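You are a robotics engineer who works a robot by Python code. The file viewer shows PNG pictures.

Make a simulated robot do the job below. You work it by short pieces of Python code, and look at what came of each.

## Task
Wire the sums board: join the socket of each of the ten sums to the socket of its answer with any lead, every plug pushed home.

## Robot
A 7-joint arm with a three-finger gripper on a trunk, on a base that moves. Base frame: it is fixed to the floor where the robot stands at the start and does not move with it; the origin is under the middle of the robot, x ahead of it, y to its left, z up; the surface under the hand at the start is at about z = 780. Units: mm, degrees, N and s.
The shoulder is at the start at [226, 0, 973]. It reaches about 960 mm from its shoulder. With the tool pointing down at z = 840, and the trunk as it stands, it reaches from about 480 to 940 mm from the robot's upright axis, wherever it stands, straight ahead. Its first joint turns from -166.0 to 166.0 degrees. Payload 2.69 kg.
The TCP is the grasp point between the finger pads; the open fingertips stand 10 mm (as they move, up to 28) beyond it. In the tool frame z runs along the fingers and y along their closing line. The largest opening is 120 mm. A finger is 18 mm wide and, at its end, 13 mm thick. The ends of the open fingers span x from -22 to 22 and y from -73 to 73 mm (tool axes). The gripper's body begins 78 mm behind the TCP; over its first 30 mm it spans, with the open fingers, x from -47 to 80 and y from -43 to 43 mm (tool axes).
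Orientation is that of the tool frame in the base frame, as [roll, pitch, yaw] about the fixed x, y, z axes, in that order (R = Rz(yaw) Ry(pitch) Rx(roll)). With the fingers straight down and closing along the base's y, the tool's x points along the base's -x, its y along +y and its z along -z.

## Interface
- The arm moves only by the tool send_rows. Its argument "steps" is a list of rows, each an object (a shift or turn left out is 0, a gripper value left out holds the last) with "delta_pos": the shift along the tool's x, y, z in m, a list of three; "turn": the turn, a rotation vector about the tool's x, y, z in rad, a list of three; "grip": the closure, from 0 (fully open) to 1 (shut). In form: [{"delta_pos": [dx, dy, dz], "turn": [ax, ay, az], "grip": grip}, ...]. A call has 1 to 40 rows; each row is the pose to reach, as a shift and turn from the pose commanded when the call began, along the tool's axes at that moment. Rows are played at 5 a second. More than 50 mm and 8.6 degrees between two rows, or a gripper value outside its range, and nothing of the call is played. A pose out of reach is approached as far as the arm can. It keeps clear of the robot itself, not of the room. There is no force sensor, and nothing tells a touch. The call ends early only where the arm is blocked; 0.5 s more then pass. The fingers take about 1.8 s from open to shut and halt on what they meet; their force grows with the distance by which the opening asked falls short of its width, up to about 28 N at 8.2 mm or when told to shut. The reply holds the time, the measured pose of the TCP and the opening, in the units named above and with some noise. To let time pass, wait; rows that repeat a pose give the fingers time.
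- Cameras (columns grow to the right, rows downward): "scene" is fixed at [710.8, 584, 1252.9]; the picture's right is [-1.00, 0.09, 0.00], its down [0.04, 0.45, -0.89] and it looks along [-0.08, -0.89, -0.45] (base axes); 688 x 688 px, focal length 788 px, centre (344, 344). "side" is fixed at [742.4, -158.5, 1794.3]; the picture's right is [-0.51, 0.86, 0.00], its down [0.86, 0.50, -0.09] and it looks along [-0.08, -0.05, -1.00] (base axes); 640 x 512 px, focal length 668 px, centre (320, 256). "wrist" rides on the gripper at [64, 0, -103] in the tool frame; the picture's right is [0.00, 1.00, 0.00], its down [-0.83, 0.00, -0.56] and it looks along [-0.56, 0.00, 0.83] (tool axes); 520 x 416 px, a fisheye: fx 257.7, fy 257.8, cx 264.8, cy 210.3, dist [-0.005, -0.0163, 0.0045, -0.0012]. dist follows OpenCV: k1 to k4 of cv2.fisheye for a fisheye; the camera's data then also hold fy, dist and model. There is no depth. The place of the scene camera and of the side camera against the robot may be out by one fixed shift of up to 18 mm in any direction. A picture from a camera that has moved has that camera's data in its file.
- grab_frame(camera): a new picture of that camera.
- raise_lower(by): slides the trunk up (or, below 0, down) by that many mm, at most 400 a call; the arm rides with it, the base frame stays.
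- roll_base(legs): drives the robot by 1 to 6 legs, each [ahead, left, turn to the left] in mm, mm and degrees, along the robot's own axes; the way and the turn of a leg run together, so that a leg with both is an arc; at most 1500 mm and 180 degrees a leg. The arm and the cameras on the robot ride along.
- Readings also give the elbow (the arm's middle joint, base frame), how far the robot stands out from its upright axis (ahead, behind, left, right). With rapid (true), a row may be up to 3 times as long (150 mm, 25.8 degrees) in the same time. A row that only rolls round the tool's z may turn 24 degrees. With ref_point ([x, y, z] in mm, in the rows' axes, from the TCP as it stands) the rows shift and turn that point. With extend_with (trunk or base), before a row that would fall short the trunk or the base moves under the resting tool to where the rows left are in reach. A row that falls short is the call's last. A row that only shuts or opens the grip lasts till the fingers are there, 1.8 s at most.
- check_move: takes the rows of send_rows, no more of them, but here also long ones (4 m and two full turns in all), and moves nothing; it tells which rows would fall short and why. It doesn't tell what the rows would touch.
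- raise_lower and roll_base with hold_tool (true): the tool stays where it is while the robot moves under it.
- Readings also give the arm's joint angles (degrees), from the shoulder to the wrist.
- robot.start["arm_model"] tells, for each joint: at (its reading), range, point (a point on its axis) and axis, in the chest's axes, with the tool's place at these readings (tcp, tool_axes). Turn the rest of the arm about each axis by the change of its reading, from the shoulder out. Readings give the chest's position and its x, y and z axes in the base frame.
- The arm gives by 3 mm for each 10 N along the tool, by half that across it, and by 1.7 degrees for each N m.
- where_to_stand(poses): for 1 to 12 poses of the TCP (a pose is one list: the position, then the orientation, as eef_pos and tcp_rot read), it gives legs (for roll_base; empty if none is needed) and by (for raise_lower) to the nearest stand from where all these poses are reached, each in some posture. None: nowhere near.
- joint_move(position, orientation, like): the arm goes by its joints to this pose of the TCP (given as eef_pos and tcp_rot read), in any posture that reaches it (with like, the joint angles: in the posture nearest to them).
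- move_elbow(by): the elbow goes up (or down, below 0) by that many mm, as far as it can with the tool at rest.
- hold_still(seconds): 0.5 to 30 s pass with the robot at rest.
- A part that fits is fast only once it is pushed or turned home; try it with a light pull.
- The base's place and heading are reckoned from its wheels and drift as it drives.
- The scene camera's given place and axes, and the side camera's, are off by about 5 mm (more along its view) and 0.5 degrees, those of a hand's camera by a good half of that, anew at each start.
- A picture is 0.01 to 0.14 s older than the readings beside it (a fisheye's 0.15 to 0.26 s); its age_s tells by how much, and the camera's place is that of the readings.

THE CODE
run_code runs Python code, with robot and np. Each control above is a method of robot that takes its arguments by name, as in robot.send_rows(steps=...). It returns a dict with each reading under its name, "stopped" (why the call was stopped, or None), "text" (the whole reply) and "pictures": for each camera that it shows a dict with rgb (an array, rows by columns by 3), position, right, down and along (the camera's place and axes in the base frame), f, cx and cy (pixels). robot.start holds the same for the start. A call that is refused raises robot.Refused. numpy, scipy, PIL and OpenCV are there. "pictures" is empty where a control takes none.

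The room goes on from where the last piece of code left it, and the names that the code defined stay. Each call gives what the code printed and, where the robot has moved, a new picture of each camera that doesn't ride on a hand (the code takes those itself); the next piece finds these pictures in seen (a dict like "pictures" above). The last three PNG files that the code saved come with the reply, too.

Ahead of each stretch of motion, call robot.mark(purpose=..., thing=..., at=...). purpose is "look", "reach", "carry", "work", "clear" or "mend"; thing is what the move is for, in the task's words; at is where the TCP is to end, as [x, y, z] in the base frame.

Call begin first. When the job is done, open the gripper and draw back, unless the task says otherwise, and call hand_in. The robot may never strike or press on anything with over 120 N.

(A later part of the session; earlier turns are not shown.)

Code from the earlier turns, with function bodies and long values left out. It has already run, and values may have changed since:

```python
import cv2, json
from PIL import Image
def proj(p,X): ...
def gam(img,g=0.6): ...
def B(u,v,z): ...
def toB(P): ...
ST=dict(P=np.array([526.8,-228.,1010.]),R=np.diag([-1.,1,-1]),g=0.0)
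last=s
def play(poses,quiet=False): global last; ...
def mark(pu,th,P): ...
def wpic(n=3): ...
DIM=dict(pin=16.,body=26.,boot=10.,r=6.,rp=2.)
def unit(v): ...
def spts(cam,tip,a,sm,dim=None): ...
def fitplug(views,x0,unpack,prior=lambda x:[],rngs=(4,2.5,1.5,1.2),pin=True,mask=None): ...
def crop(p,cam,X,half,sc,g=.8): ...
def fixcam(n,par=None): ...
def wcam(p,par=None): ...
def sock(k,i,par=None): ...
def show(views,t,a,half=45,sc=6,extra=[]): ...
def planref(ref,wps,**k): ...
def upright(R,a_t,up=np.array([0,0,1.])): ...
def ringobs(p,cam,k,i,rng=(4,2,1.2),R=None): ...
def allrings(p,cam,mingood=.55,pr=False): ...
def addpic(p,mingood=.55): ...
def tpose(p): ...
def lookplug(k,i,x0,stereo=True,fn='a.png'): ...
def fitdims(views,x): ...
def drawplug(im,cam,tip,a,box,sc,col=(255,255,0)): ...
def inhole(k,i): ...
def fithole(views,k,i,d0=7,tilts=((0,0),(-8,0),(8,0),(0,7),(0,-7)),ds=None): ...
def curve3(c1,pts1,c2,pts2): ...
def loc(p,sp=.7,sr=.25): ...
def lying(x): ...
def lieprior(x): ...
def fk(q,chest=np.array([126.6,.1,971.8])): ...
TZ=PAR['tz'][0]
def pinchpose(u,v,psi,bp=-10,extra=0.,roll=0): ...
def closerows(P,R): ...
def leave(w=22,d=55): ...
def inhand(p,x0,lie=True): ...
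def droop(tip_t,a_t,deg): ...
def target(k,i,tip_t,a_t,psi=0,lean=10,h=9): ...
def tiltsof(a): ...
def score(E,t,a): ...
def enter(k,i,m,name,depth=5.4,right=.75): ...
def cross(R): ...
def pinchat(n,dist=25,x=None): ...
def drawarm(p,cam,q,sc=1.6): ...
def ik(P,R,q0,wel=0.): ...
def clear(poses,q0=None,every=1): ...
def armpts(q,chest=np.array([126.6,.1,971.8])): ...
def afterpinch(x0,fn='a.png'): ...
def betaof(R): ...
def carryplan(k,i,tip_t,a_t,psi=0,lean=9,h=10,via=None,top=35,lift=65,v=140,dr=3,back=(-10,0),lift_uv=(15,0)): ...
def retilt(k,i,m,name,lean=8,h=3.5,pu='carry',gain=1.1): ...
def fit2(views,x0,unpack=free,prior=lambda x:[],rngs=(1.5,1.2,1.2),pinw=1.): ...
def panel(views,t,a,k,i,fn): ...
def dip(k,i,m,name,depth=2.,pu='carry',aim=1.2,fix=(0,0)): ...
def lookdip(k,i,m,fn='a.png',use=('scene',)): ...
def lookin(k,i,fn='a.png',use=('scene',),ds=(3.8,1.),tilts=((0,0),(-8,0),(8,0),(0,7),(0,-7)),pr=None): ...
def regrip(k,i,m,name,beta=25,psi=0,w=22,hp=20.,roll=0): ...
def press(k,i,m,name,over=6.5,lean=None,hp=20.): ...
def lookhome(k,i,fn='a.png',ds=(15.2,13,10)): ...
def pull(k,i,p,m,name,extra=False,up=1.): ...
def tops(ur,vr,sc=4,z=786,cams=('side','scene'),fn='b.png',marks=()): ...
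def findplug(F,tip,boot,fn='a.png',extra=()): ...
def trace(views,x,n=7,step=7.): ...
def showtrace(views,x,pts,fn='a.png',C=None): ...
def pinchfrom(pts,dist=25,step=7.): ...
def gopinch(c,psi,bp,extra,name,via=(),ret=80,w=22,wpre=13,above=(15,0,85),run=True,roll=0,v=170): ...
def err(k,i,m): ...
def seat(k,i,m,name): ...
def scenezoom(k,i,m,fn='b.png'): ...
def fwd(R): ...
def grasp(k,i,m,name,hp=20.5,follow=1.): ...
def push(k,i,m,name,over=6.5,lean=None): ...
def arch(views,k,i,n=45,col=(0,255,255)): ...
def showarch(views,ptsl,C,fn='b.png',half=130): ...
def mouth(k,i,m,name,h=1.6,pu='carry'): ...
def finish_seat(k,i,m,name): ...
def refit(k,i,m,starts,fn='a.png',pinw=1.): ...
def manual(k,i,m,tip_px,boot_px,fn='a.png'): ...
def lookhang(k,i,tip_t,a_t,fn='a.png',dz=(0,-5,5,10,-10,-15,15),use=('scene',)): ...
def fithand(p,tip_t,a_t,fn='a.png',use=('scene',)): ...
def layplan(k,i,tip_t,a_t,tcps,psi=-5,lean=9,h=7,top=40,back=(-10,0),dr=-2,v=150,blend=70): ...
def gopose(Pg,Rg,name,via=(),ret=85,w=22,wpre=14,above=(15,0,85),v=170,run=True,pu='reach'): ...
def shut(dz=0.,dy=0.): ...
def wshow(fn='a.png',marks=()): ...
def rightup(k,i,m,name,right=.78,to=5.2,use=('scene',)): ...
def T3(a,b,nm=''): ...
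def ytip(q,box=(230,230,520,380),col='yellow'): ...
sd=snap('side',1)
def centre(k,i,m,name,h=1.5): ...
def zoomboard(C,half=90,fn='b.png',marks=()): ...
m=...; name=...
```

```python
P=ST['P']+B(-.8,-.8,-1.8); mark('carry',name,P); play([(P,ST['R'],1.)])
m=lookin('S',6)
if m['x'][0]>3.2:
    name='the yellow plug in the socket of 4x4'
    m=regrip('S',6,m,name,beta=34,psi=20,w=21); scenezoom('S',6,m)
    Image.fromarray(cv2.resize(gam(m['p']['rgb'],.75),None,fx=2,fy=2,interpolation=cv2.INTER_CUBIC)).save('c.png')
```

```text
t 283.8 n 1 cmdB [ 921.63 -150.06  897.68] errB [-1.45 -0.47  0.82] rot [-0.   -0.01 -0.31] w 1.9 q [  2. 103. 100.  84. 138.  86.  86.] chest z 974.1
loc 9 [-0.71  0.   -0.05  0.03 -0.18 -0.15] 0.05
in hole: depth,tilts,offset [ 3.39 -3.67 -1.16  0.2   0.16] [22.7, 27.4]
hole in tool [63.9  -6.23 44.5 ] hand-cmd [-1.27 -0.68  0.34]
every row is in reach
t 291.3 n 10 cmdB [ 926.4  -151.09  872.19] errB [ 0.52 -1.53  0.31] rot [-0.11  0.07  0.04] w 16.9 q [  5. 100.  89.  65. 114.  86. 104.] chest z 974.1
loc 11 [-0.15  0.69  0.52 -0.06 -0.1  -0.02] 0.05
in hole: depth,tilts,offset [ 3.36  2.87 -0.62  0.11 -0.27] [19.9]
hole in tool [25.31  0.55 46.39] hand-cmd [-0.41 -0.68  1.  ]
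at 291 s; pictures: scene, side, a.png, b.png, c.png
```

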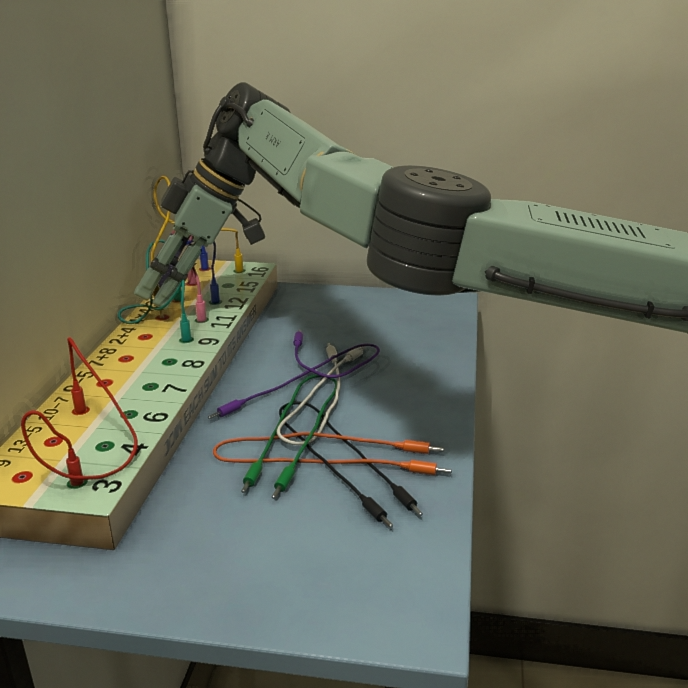

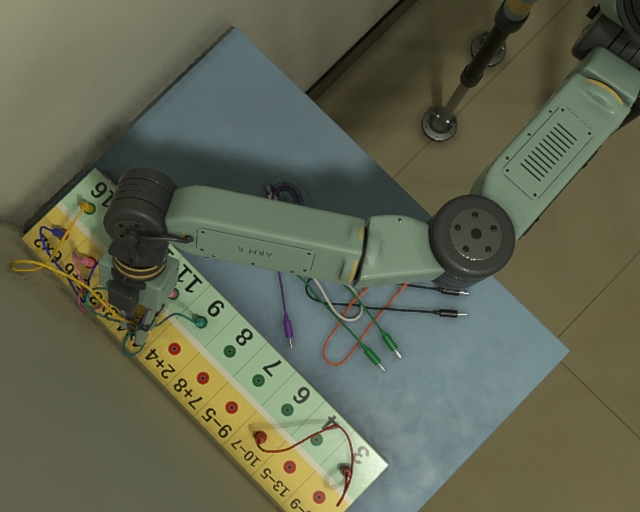

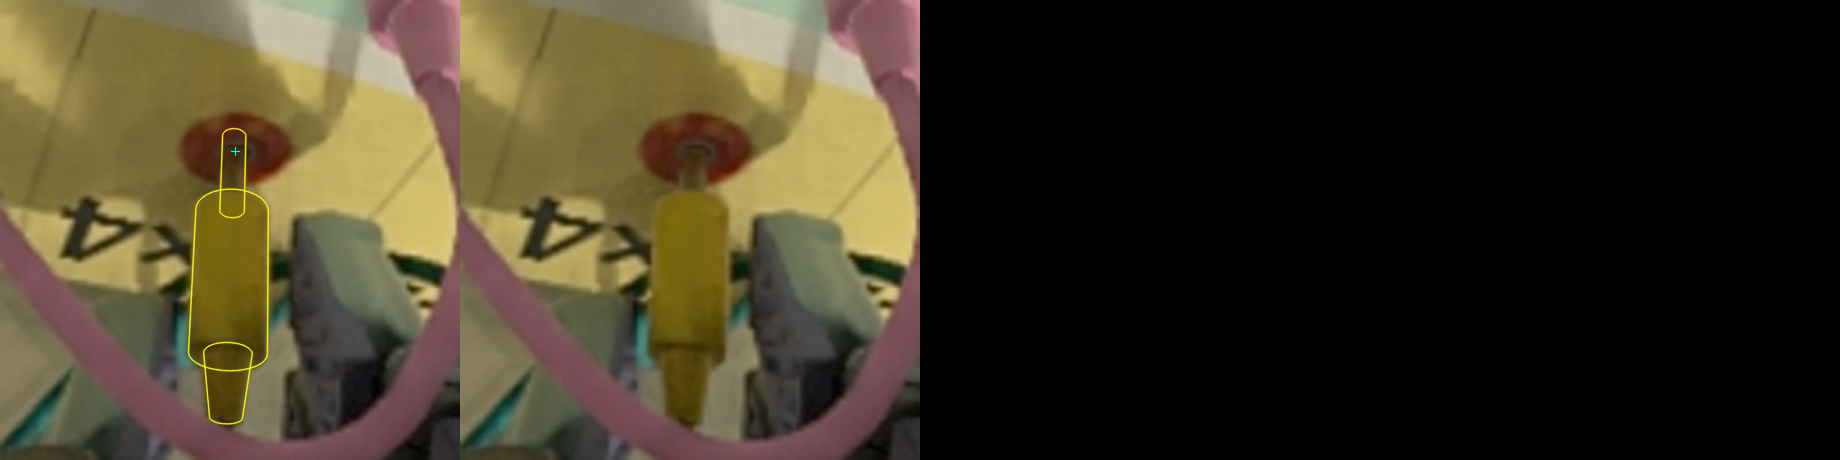

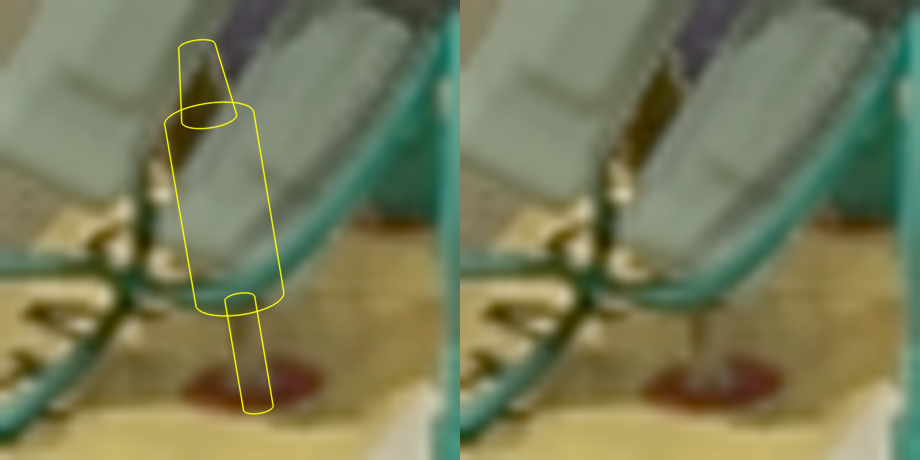

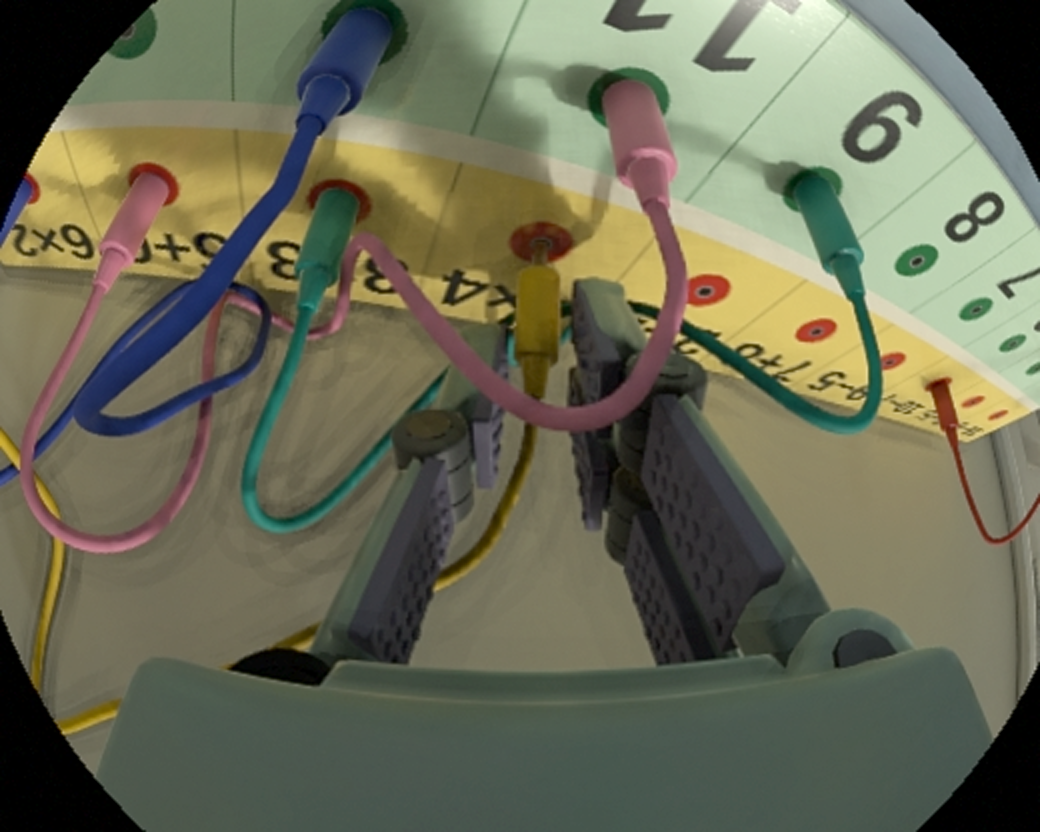

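```python
def grip_push(k,i,m,name,follow=1.,bias=1.0):
    m=grasp(k,i,m,name,follow=follow)
    R=ST['R']; l=np.degrees(np.arcsin(m['a']@fwd(R))); s_=np.degrees(np.arcsin(m['a']@R[:,1])); print('lean',l,'side',s_)
    if abs(l)<8 and abs(s_)<2.5 and 10.8<last['width']<12.6 and m['x'][0]>2.5:
        p,x=push(k,i,m,name,lean=l+bias); return m,p,x
    print('NOT PUSHED'); return m,None,None
m,p,x=grip_push('S',6,m,name)
```

```text
shift [ 0.95  0.81 -0.5 ]
t 292.7 n 4 cmdB [ 927.35 -150.28  871.68] errB [ 0.17 -1.05 -0.48] rot [0.12 0.15 0.01] w 11.7 q [  5. 100.  90.  65. 114.  86. 104.] chest z 974.1
loc 11 [-0.7   0.67  0.22 -0.01 -0.08  0.03] 0.05
in hole: depth,tilts,offset [ 3.33  2.7   1.74  0.11 -0.18] [23.6]
hole in tool [25.4  -0.34 44.77] hand-cmd [-0.67 -0.49  0.21]
axis x at z=26,19 and body top 11.1 5.8 [ 2.6 -0.1 14.8]
lean 3.1322604357606996 side 0.7060791142732912
lean 4.1 gap 11.9
t 294.4 n 8 cmdB [ 925.63 -150.94  852.88] errB [-0.82 -1.09  5.62] rot [ 0.24  0.02 -0.02] w 11.8 q [  4.  99.  92.  70. 118.  85.  99.] chest z 972.8
loc 7 [-1.47  1.03  3.03  0.09 -0.13 -0.01] 0.07
hand vs cmd [-2.49 -1.16  7.18] hole in tool [18.36 -0.41 35.81]
GAP 0.62 [ 0.28  0.35 -0.11 -0.05] 12.8
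at 294 s; pictures: scene, side, a.png
```

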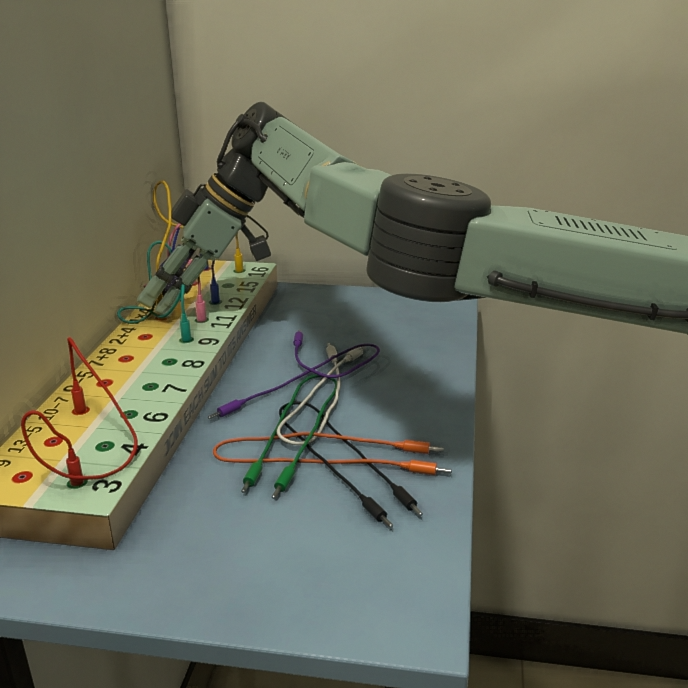

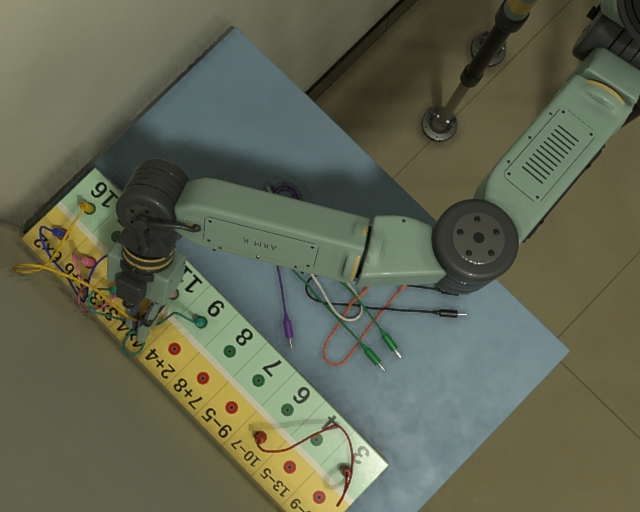

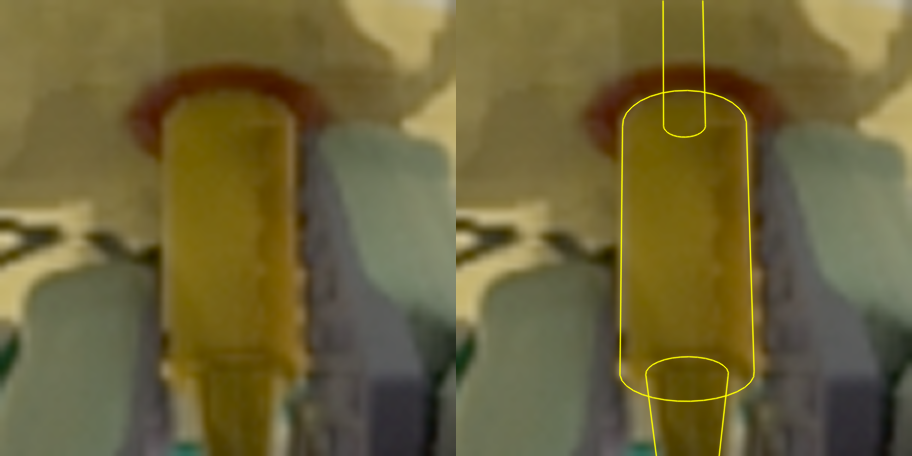

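```python
p,x=pull('S',6,p,m,name,extra=True)
F=tops((600,840),(-220,60),sc=3)
```

```text
t 295.5 n 5 cmdB [ 923.52 -151.71  860.85] errB [ 1.51 -0.36 -2.35] rot [0.28 0.14 0.04] w 11.8 q [  4.  99.  92.  70. 118.  85.  99.] chest z 973.7
loc 9 [-0.89  1.06  0.03  0.06 -0.18 -0.02] 0.07
hand vs cmd [-0.29 -0.34 -1.36] hole in tool [18.08 -0.45 35.31]
GAP 1.4 [ 0.03  0.31 -2.08 -0.69] 16.0
at 296 s; pictures: scene, side, a.png, b.png
```

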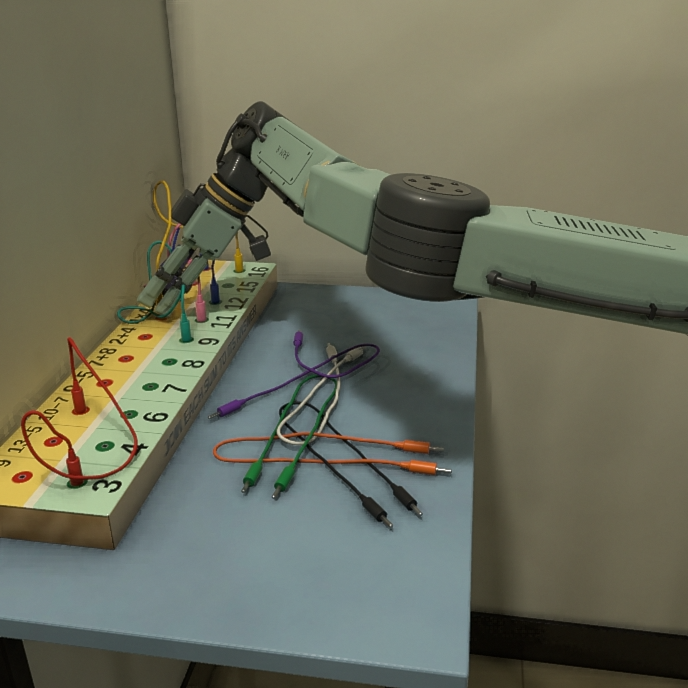

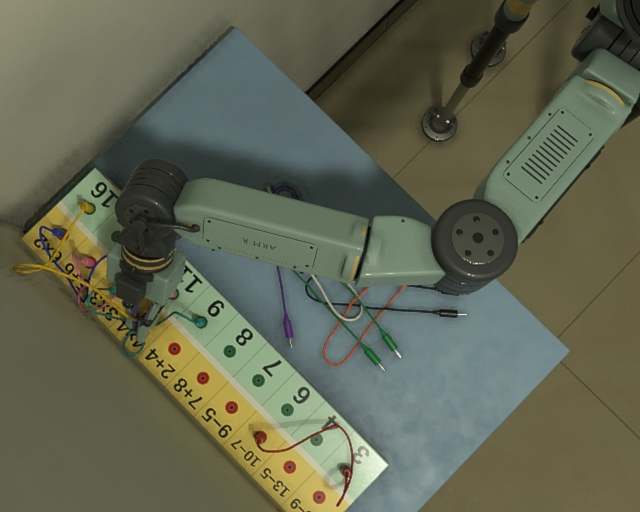

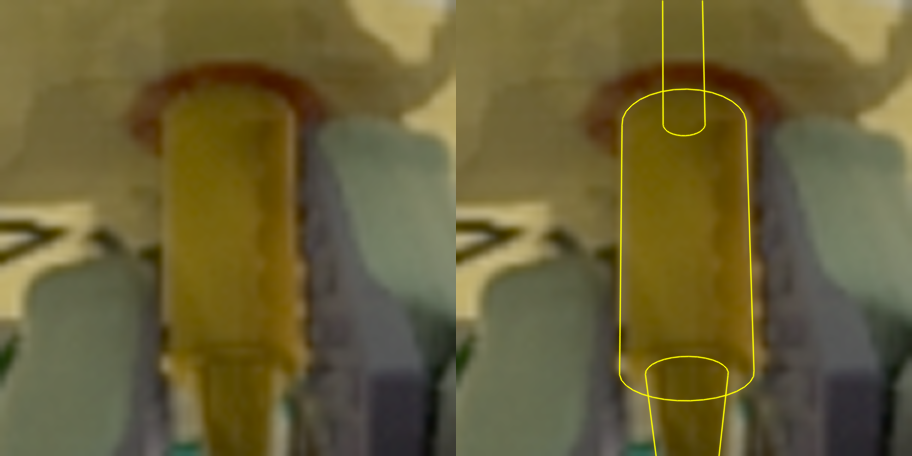

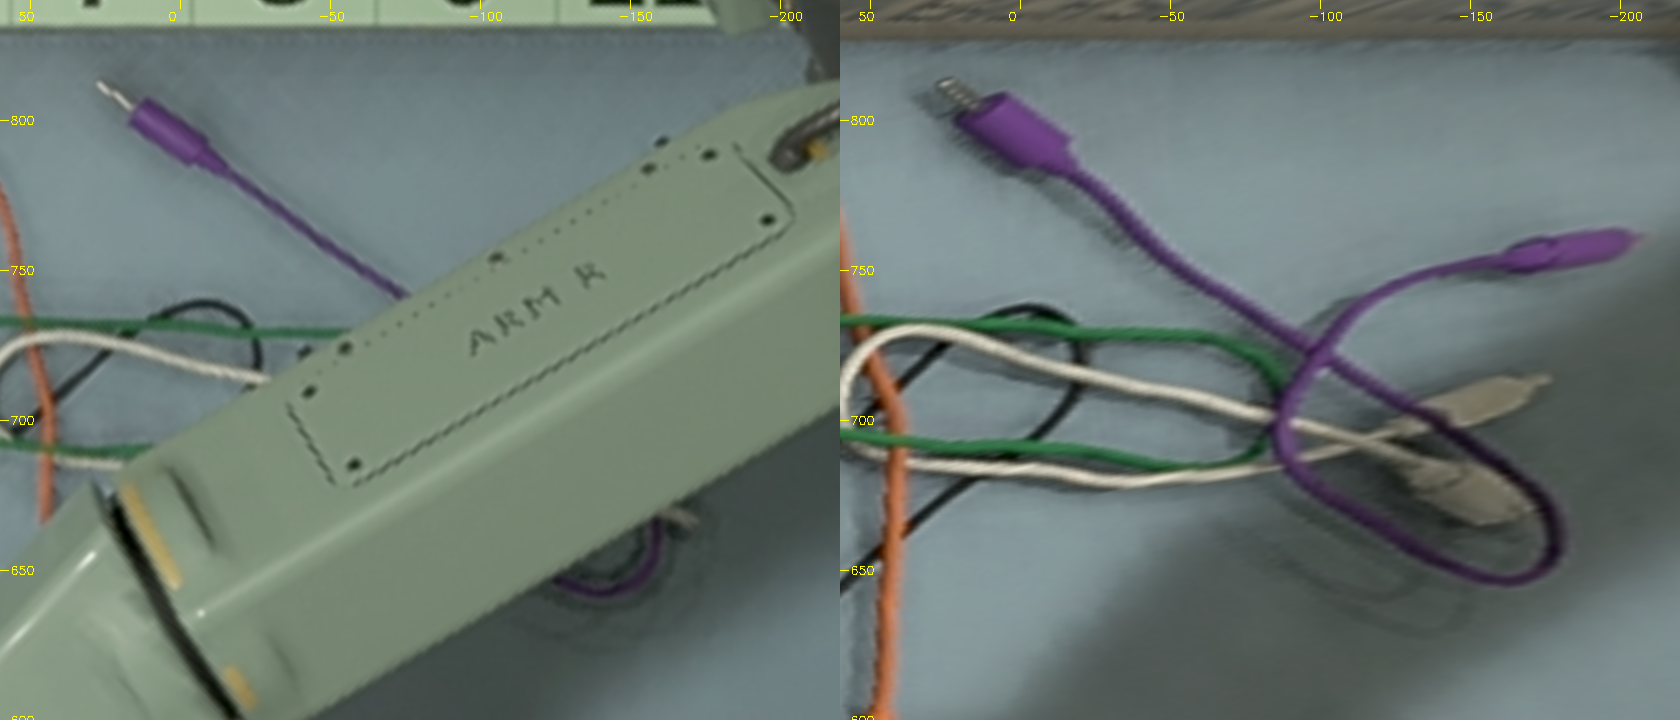

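```python
def lookhome(k,i,fn='a.png',ds=(15.5,14.5,13,10)):
    p=wpic(3); addpic(p); loc(p,3); cw=wcam(p); Pm,Rm=tpose(p)
    print('hand vs cmd',toB(Pm-ST['P']),'hole in tool',(sock(k,i)-Pm)@Rm)
    f0=inhole(k,i); y=toB(Rm[:,1]); best=None
    f=lambda x:f0([x[0],x[1]*y[0],x[1]*y[1],x[2]*y[0],x[2]*y[1]])
    for d in ds:
        x,E,er=fitplug([(cw,p)],[d,0,0],f,prior=lambda x:[x[1]/.7,x[2]/.2],mask=lambda q,sm:np.array([(1. if m[3]=='cap' else .3) if m[0]=='b' else 0. for m in sm]))
        t,a=f(x); cam,sm,e,N,w=E[0]; r_=((proj(cam,spts(cam,t,a,sm))-e)*N).sum(1); sc_=(w*np.exp(-.5*(r_/.4)**2)).sum()
        if best is None or sc_>best[0]: best=(sc_,x)
    x=best[1]; print('GAP',round(DIM['pin']-x[0],2),x[1:],round(best[0],1))
    im,box=crop(p,cw,sock(k,i)+[0,0,12],38,6,.6); im2=im.copy(); drawplug(im,cw,*f([DIM['pin']-.4,0,0]),box,6)
    Image.fromarray(np.hstack([im2,im])).save(fn); return p,x
p,x=lookhome('S',6,fn='b.png')
views=[(fixcam('side'),sd),(fixcam('scene'),F['scene'])]
x,E,er=fitplug(views,[761,-205,TZ+5,101,2],lying,rngs=(2.5,1.5,1.2)); print(x,er,score(E,*lying(x)))
pts=trace(views,x,8); showtrace(views,x,pts)
c,psi,sl=pinchfrom(pts); print(c,psi,sl)
```

```text
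loc 9 [-0.88  1.07  0.04  0.05 -0.18 -0.02] 0.07
hand vs cmd [-0.27 -0.32 -1.35] hole in tool [18.09 -0.46 35.3 ]
GAP 0.24 [0.29 0.08] 11.2
[ 760.06 -206.82  784.37   98.7     6.17] 0.09715830092792689 [32.7, 33.2]
[[752.4, -156.7, 8.7], [751.7, -149.8, 8.1], [750.3, -143.0, 7.1], [748.9, -136.2, 6.2], [747.1, -129.4, 6.6], [745.1, -123.0, 8.3], [743.1, -116.6, 10.5], [740.1, -110.3, 11.2], [735.7, -105.0, 10.0]]
[ 747.87 -132.32  787.52] 104.3516896384052 3.127835971639199
at 296 s; pictures: b.png, a.png
```

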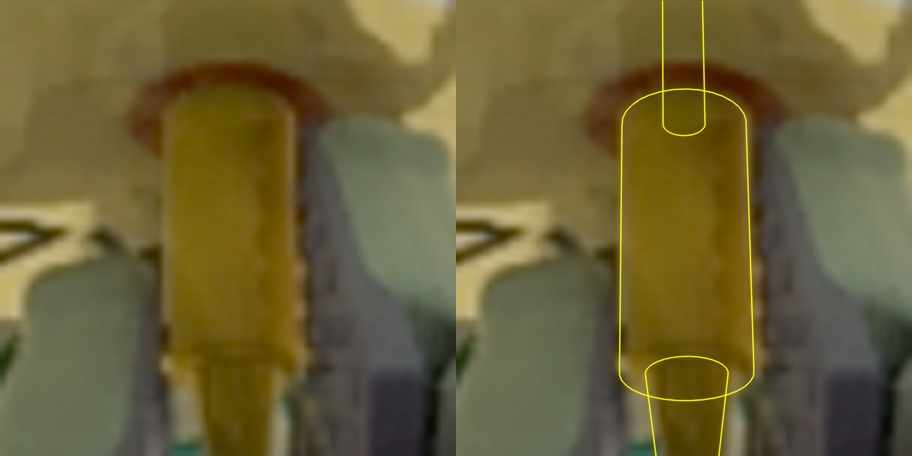

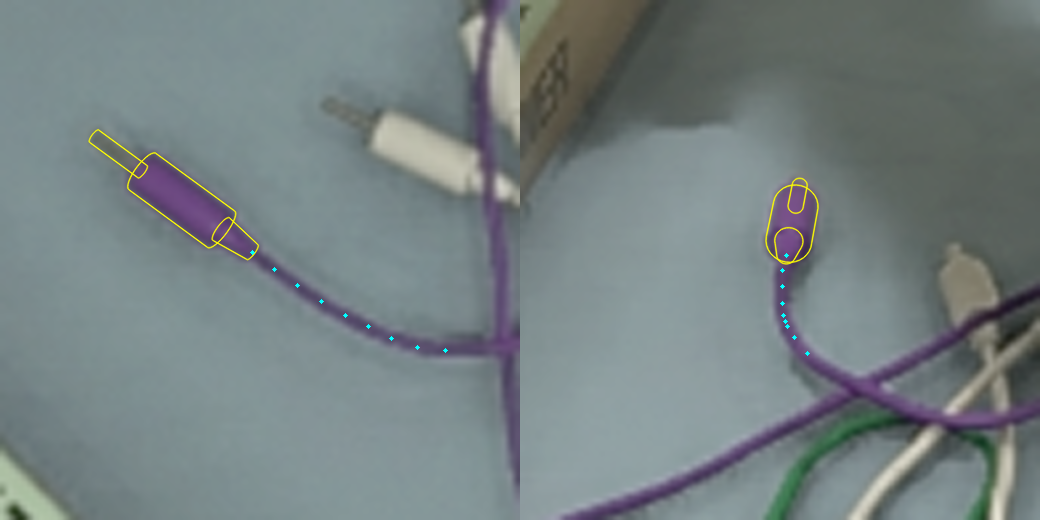

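```python
Pg,Rg=pinchpose(c[0],c[1],103,-6,1.0)
name='the first purple plug: pinch its cable'
if gopose(Pg,Rg,name,via=[(800,-165,960)],ret=108,wpre=16,above=(8,-3,80),v=150):
    p=wshow(marks=pts[:8])
```

```text
25 every row is in reach
clearance {'side': (126, 'wrist'), 'back': (17, 'hand'), 'table': (-1, 'hand')} q end [-12.  85.  75.  92.  93. 100.  13.] ik err 0.0
t 301.4 n 25 cmdB [ 747.3  -129.86  808.48] errB [-0.31 -0.39  1.22] rot [ 0.27  0.16 -0.21] w 15.5 q [-14.  92.  82.  91.  86.  92.  14.] chest z 970.6
at 301 s; pictures: scene, side, a.png
```

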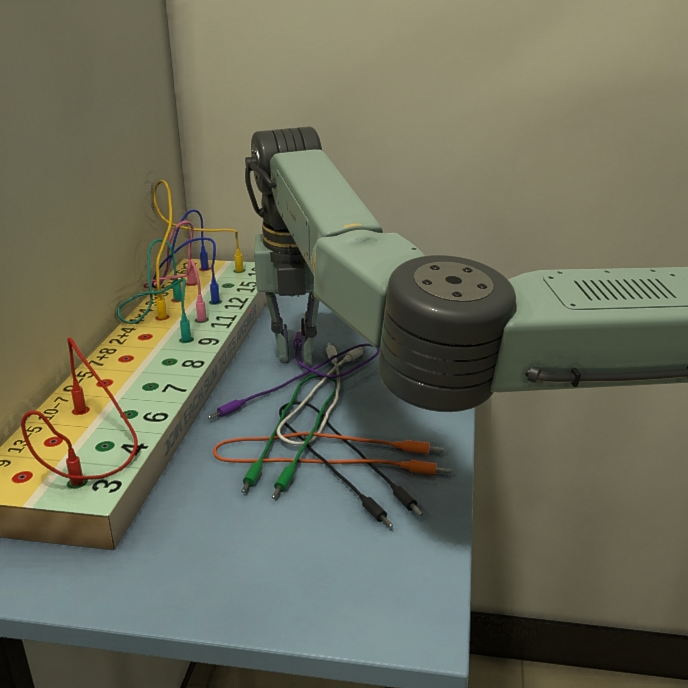

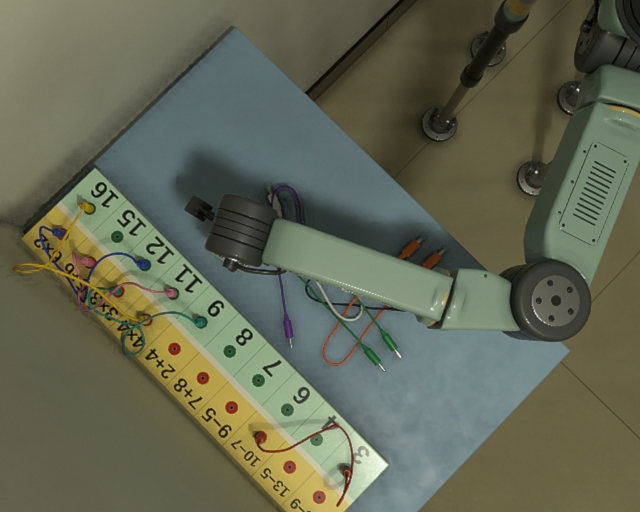

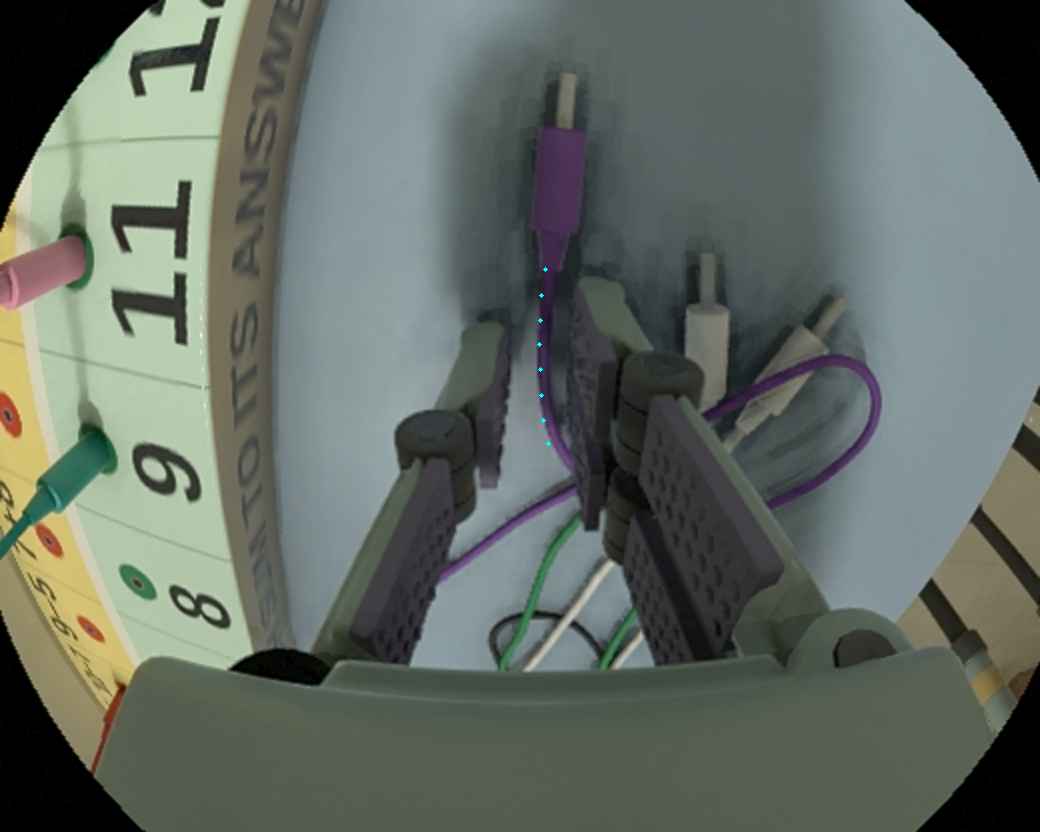

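```python
shut(dy=1.)
p=wpic(2); cw=wcam(p); Pm,Rm=tpose(p); t0,a0=lying(x)
tip_t,a_t=fithand(p,(t0-Pm)@Rm,a0@Rm,use=())
def hangguess(tip_t,a_t,k=.75):
    "a lifted plug swings toward the single finger"
    dy=(.14-a_t[1])*k; return tip_t+[0,-60*dy,0],unit(a_t+[0,dy,0])
tg,ag=hangguess(np.array([tip_t[0],tip_t[1],31.]),unit([-1,a_t[1],-.18]),.6)
name='the first purple plug to the socket of 15'
ps,tip2,a2=carryplan('A',8,tg,ag,psi=-5,top=45,lean=9,h=8,dr=5,via=[(775,-240,915),(835,-266,900)],lift=85,lift_uv=(0,-8),back=(-10,0),v=140)
```

```text
t 302.5 n 3 cmdB [ 746.33 -130.08  808.48] errB [-0.09  0.36 -0.28] rot [ 0.37  0.19 -0.11] w 1.7 q [-14.  92.  82.  92.  86.  92.  13.] chest z 970.5
loc 4 [ 1.29 -0.57  1.12  0.01 -0.03 -0.03] 0.04
wrist [74.6  -3.21 29.9   0.03 -0.17] 36.3
beta 66 rows 27 every row is in reach
clearance {'side': (84, 'wrist'), 'back': (71, 'hand'), 'table': (1, 'hand')} q end [  5. 113. 107.  95. 138.  69.  86.] ik err 0.0
at 303 s; pictures: scene, side, a.png
```

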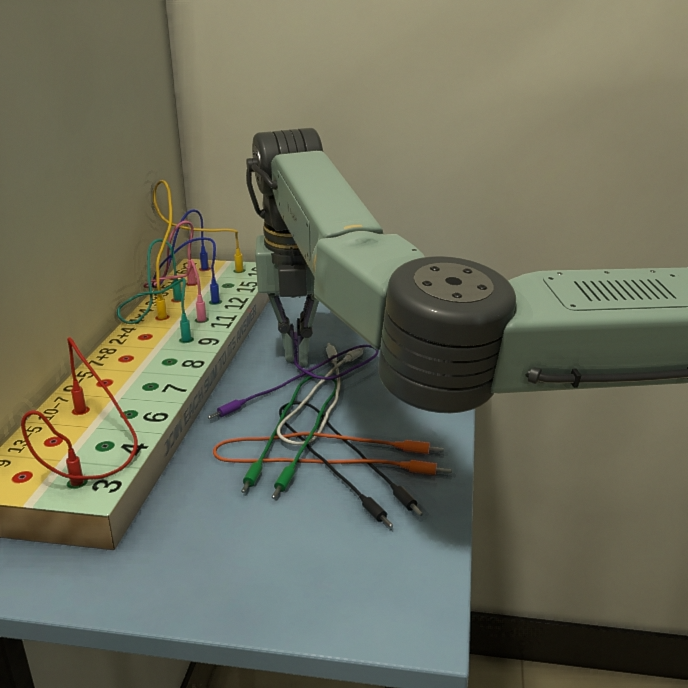

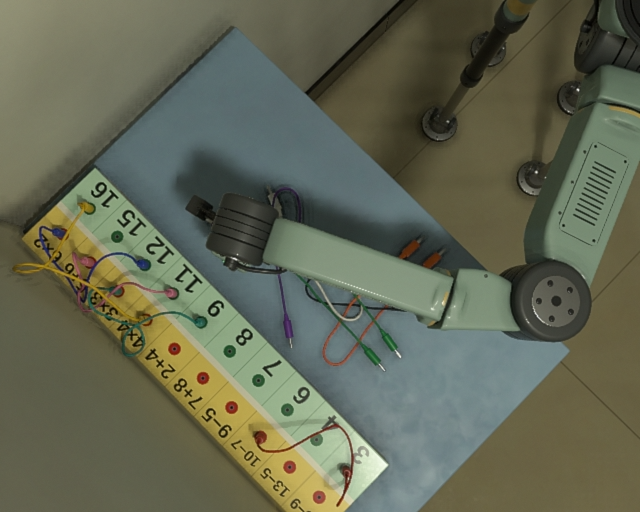

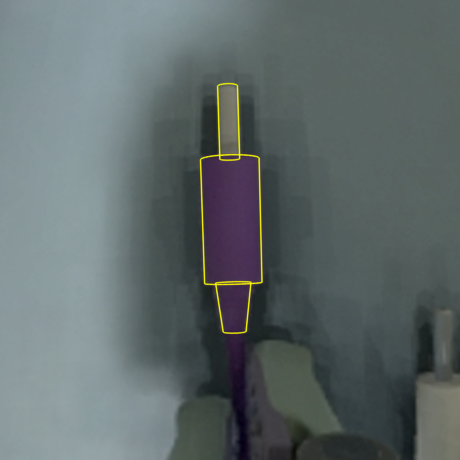

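```python
mark('carry',name,ps[-1][0]); play(ps); m=lookhang('A',8,tip2,a2)
Image.fromarray(cv2.resize(gam(m['p']['rgb'],.75),None,fx=2,fy=2,interpolation=cv2.INTER_CUBIC)).save('b.png')
```

```text
t 308.2 n 27 cmdB [ 874.11 -267.58  910.87] errB [ 0.45  0.71 -0.17] rot [-0.21 -0.03 -0.06] w 1.7 q [  4. 108. 102.  94. 141.  72.  89.] chest z 973.3
loc 2 [-0.07  1.53 -0.09 -0.07 -0.07  0.08] 0.02
wrist only [ 0.74 -1.68  8.23] [9.65 1.99] 38.3
stereo     [ 3.19 -1.89  7.09] [7.89 2.11] [36.5, 33.2] [ 0.07  0.49  0.02 -0.26 -0.65  0.02]
rigid      [-0.39  0.68  7.88] [ 8.89 -0.51]
in tool [72.56 -9.47 39.98] [-0.95  0.14 -0.28] hand-cmd [-0.5   1.03 -0.13]
at 308 s; pictures: scene, side, a.png, b.png
```

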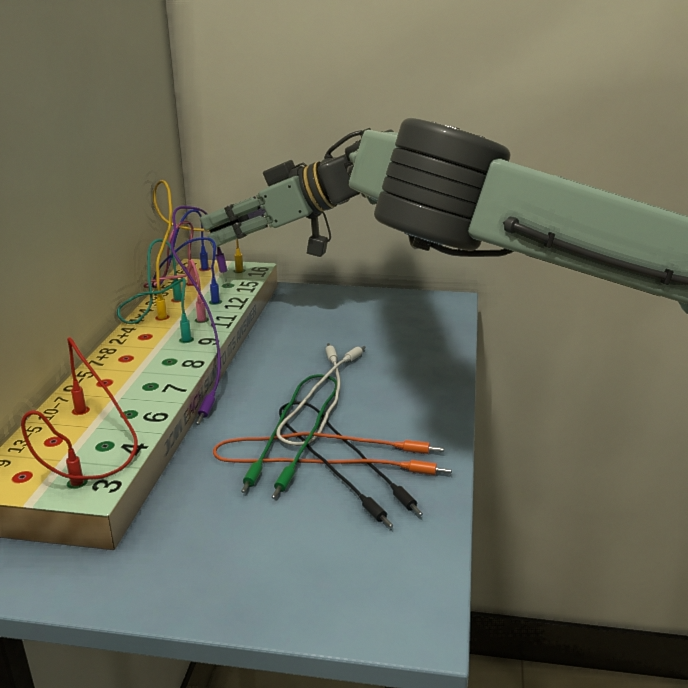

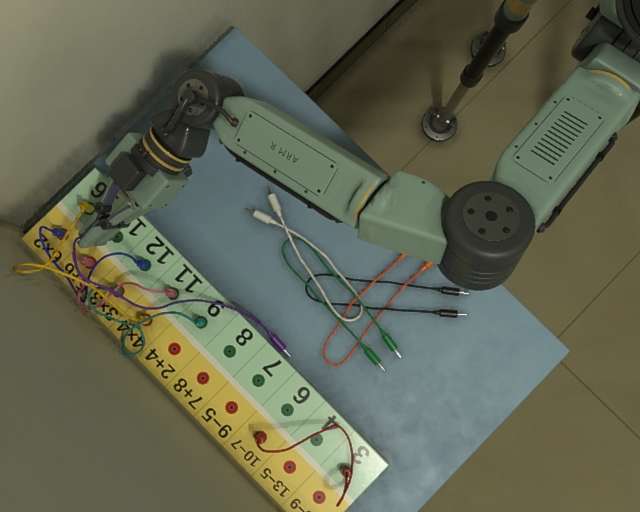

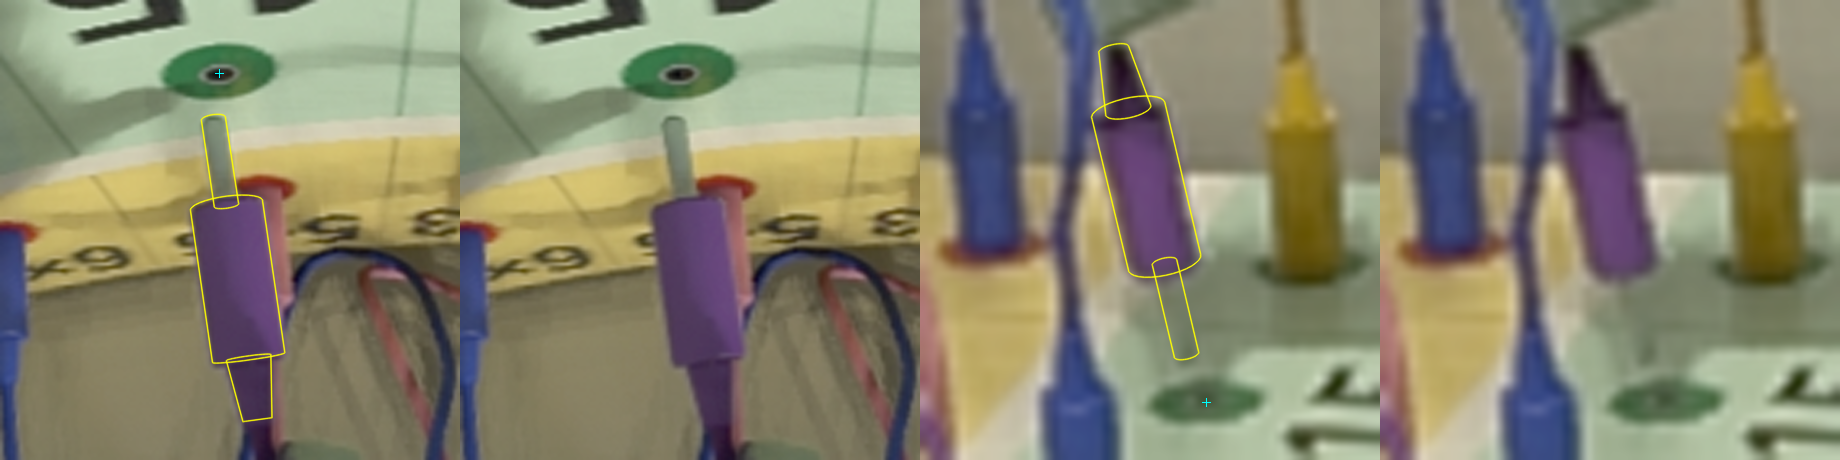

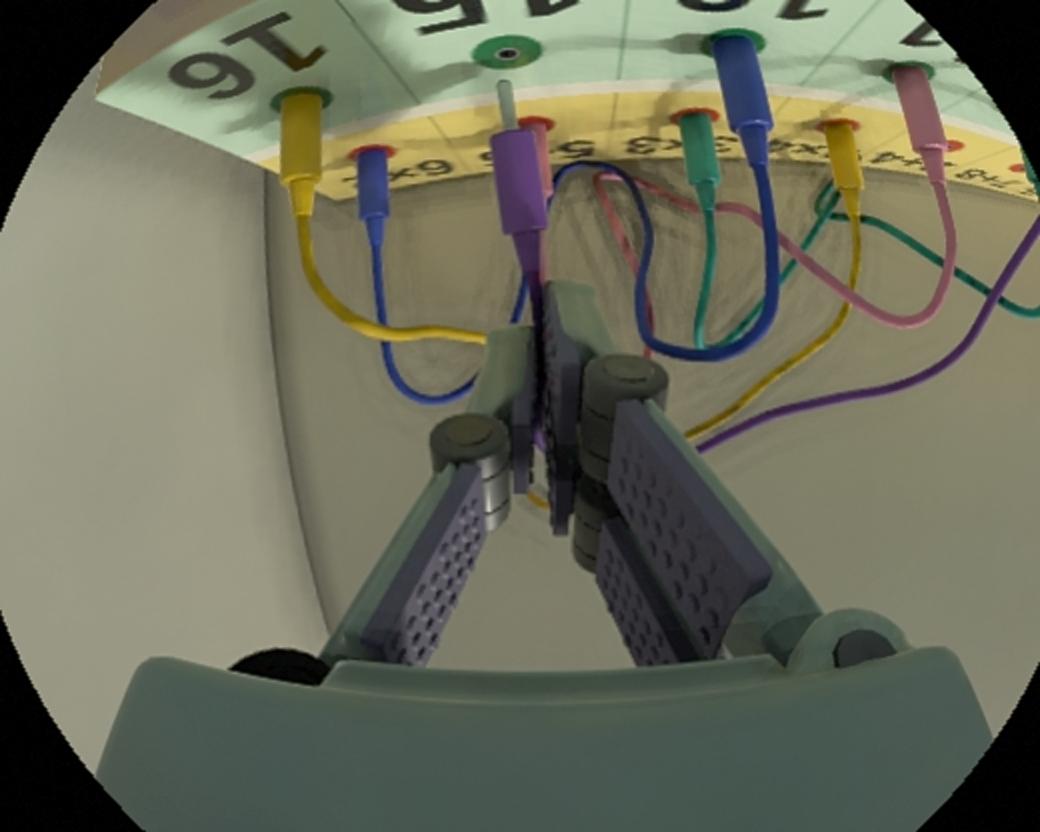

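```python
F=tops((780,880),(-130,60),sc=4,z=800)
views=[(fixcam(n),q) for n,q in F.items()]
t_=T3((198,423),(290,357),'tip'); b_=T3((213,392),(271,336),'boot')
a_=toB(unit(b_-t_)); x,E,er=fitplug(views,[*toB(t_),np.degrees(np.arctan2(a_[1],a_[0])),np.degrees(np.arcsin(a_[2]))],lying,rngs=(2.5,1.5,1.2)); print(x,er,score(E,*lying(x)))
pts=trace(views,x,20); showtrace(views,x,pts)
```

```text
tip [823.  36.   3.] 1.0
boot [819.  -6.  18.] 1.9
[822.85  35.51 782.84 -93.4   14.09] 0.029160201406664605 [31.8, 33.1]
[[819.9, -13.9, 14.1], [819.2, -20.3, 16.8], [819.2, -26.8, 19.5], [819.5, -32.9, 22.8], [820.1, -38.9, 26.4], [821.5, -44.8, 30.0], [822.9, -50.8, 33.3], [824.6, -56.7, 36.5], [826.3, -62.7, 39.8], [828.3, -68.3, 43.4], [831.1, -74.1, 46.3], [833.6, -80.0, 49.0], [836.1, -86.0, 51.6], [838.9, -91.1, 55.4], [842.0, -95.9, 59.5], [845.0, -100.5, 63.9], [848.1, -104.7, 68.5], [851.4, -109.1, 72.9], [855.2, -113.0, 77.3], [859.1, -116.5, 81.9], [862.9, -119.5, 87.0]]
at 308 s; pictures: b.png, a.png
```

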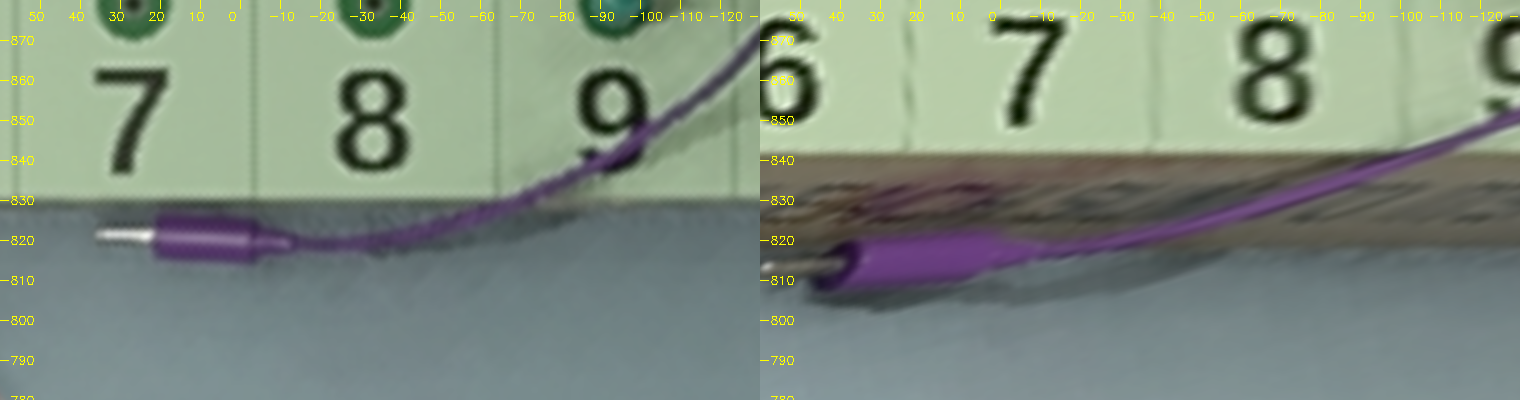

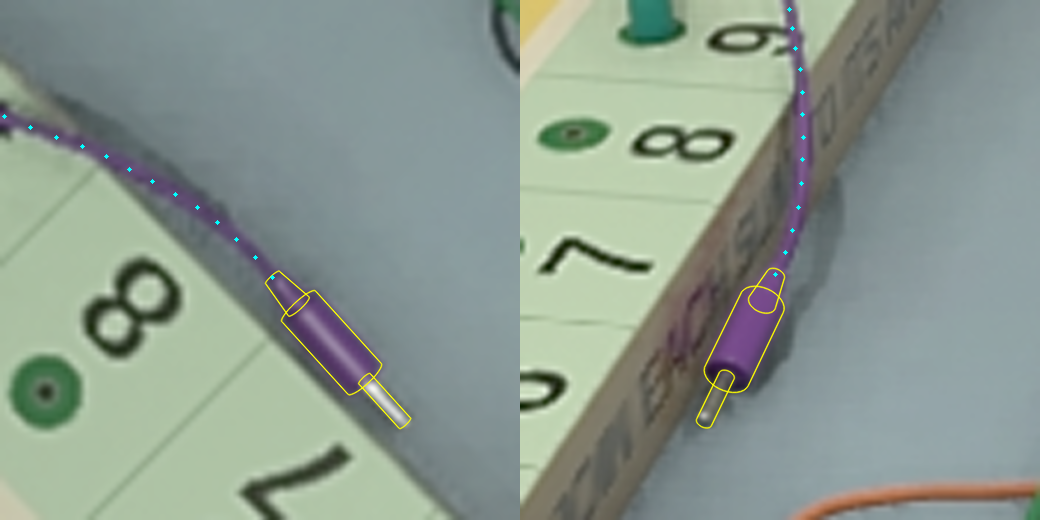

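```python
m=mouth('A',8,m,name,h=2.0); e=err('A',8,m); print(e)
if np.linalg.norm(e[:2])<1.3 and e[2]>.5: m,ok=finish_seat('A',8,m,name); print(ok)
```

```text
t 309.3 n 4 cmdB [ 870.71 -265.74  905.78] errB [-0.12 -1.01  0.12] rot [-0.2  -0.14  0.23] w 1.7 q [  3. 108. 102.  96. 142.  73.  89.] chest z 973.3
loc 2 [ 0.8   1.05  0.16  0.02 -0.06  0.09] 0.01
wrist only [-0.3  -0.33  3.04] [7.   1.94] 38.8
stereo     [ 0.23 -0.42  2.55] [7.58 2.  ] [39.7, 38.5] [ 0.05  0.3  -0.01 -0.23 -1.02 -0.04]
rigid      [ 0.23 -0.47  2.25] [7.86 2.03]
in tool [72.29 -9.39 39.85] [-0.95  0.14 -0.28] hand-cmd [-0.11  0.47  0.12]
[ 0.39 -0.38  2.55]
t 310.3 n 4 cmdB [ 870.03 -265.44  901.23] errB [ 1.24 -1.14  0.77] rot [-0.24 -0.13  0.14] w 1.7 q [  4. 107. 102.  95. 142.  73.  88.] chest z 973.3
loc 2 [ 0.16  2.37 -0.93  0.06 -0.01  0.04] 0.01
tip [-0.09  0.47 -2.3 ] lean [6.93 2.06] at the surface [0.19 0.56] [24.1, 33.4]
t 311.1 n 3 cmdB [ 865.61 -266.75  898.61] errB [-1.2  -0.05  0.59] rot [-0.21 -0.03  0.04] w 1.7 q [  3. 107. 103.  96. 142.  73.  88.] chest z 973.3
loc 2 [ 1.2   2.03 -0.32 -0.02  0.   -0.03] 0.01
in hole: depth,tilts,offset [4.12 0.94 0.6  0.   0.21] [28.6, 33.7]
hole in tool [65.92 -7.71 42.06] hand-cmd [ 0.14  1.27 -0.29]
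True
at 311 s; pictures: scene, side, a.png
```

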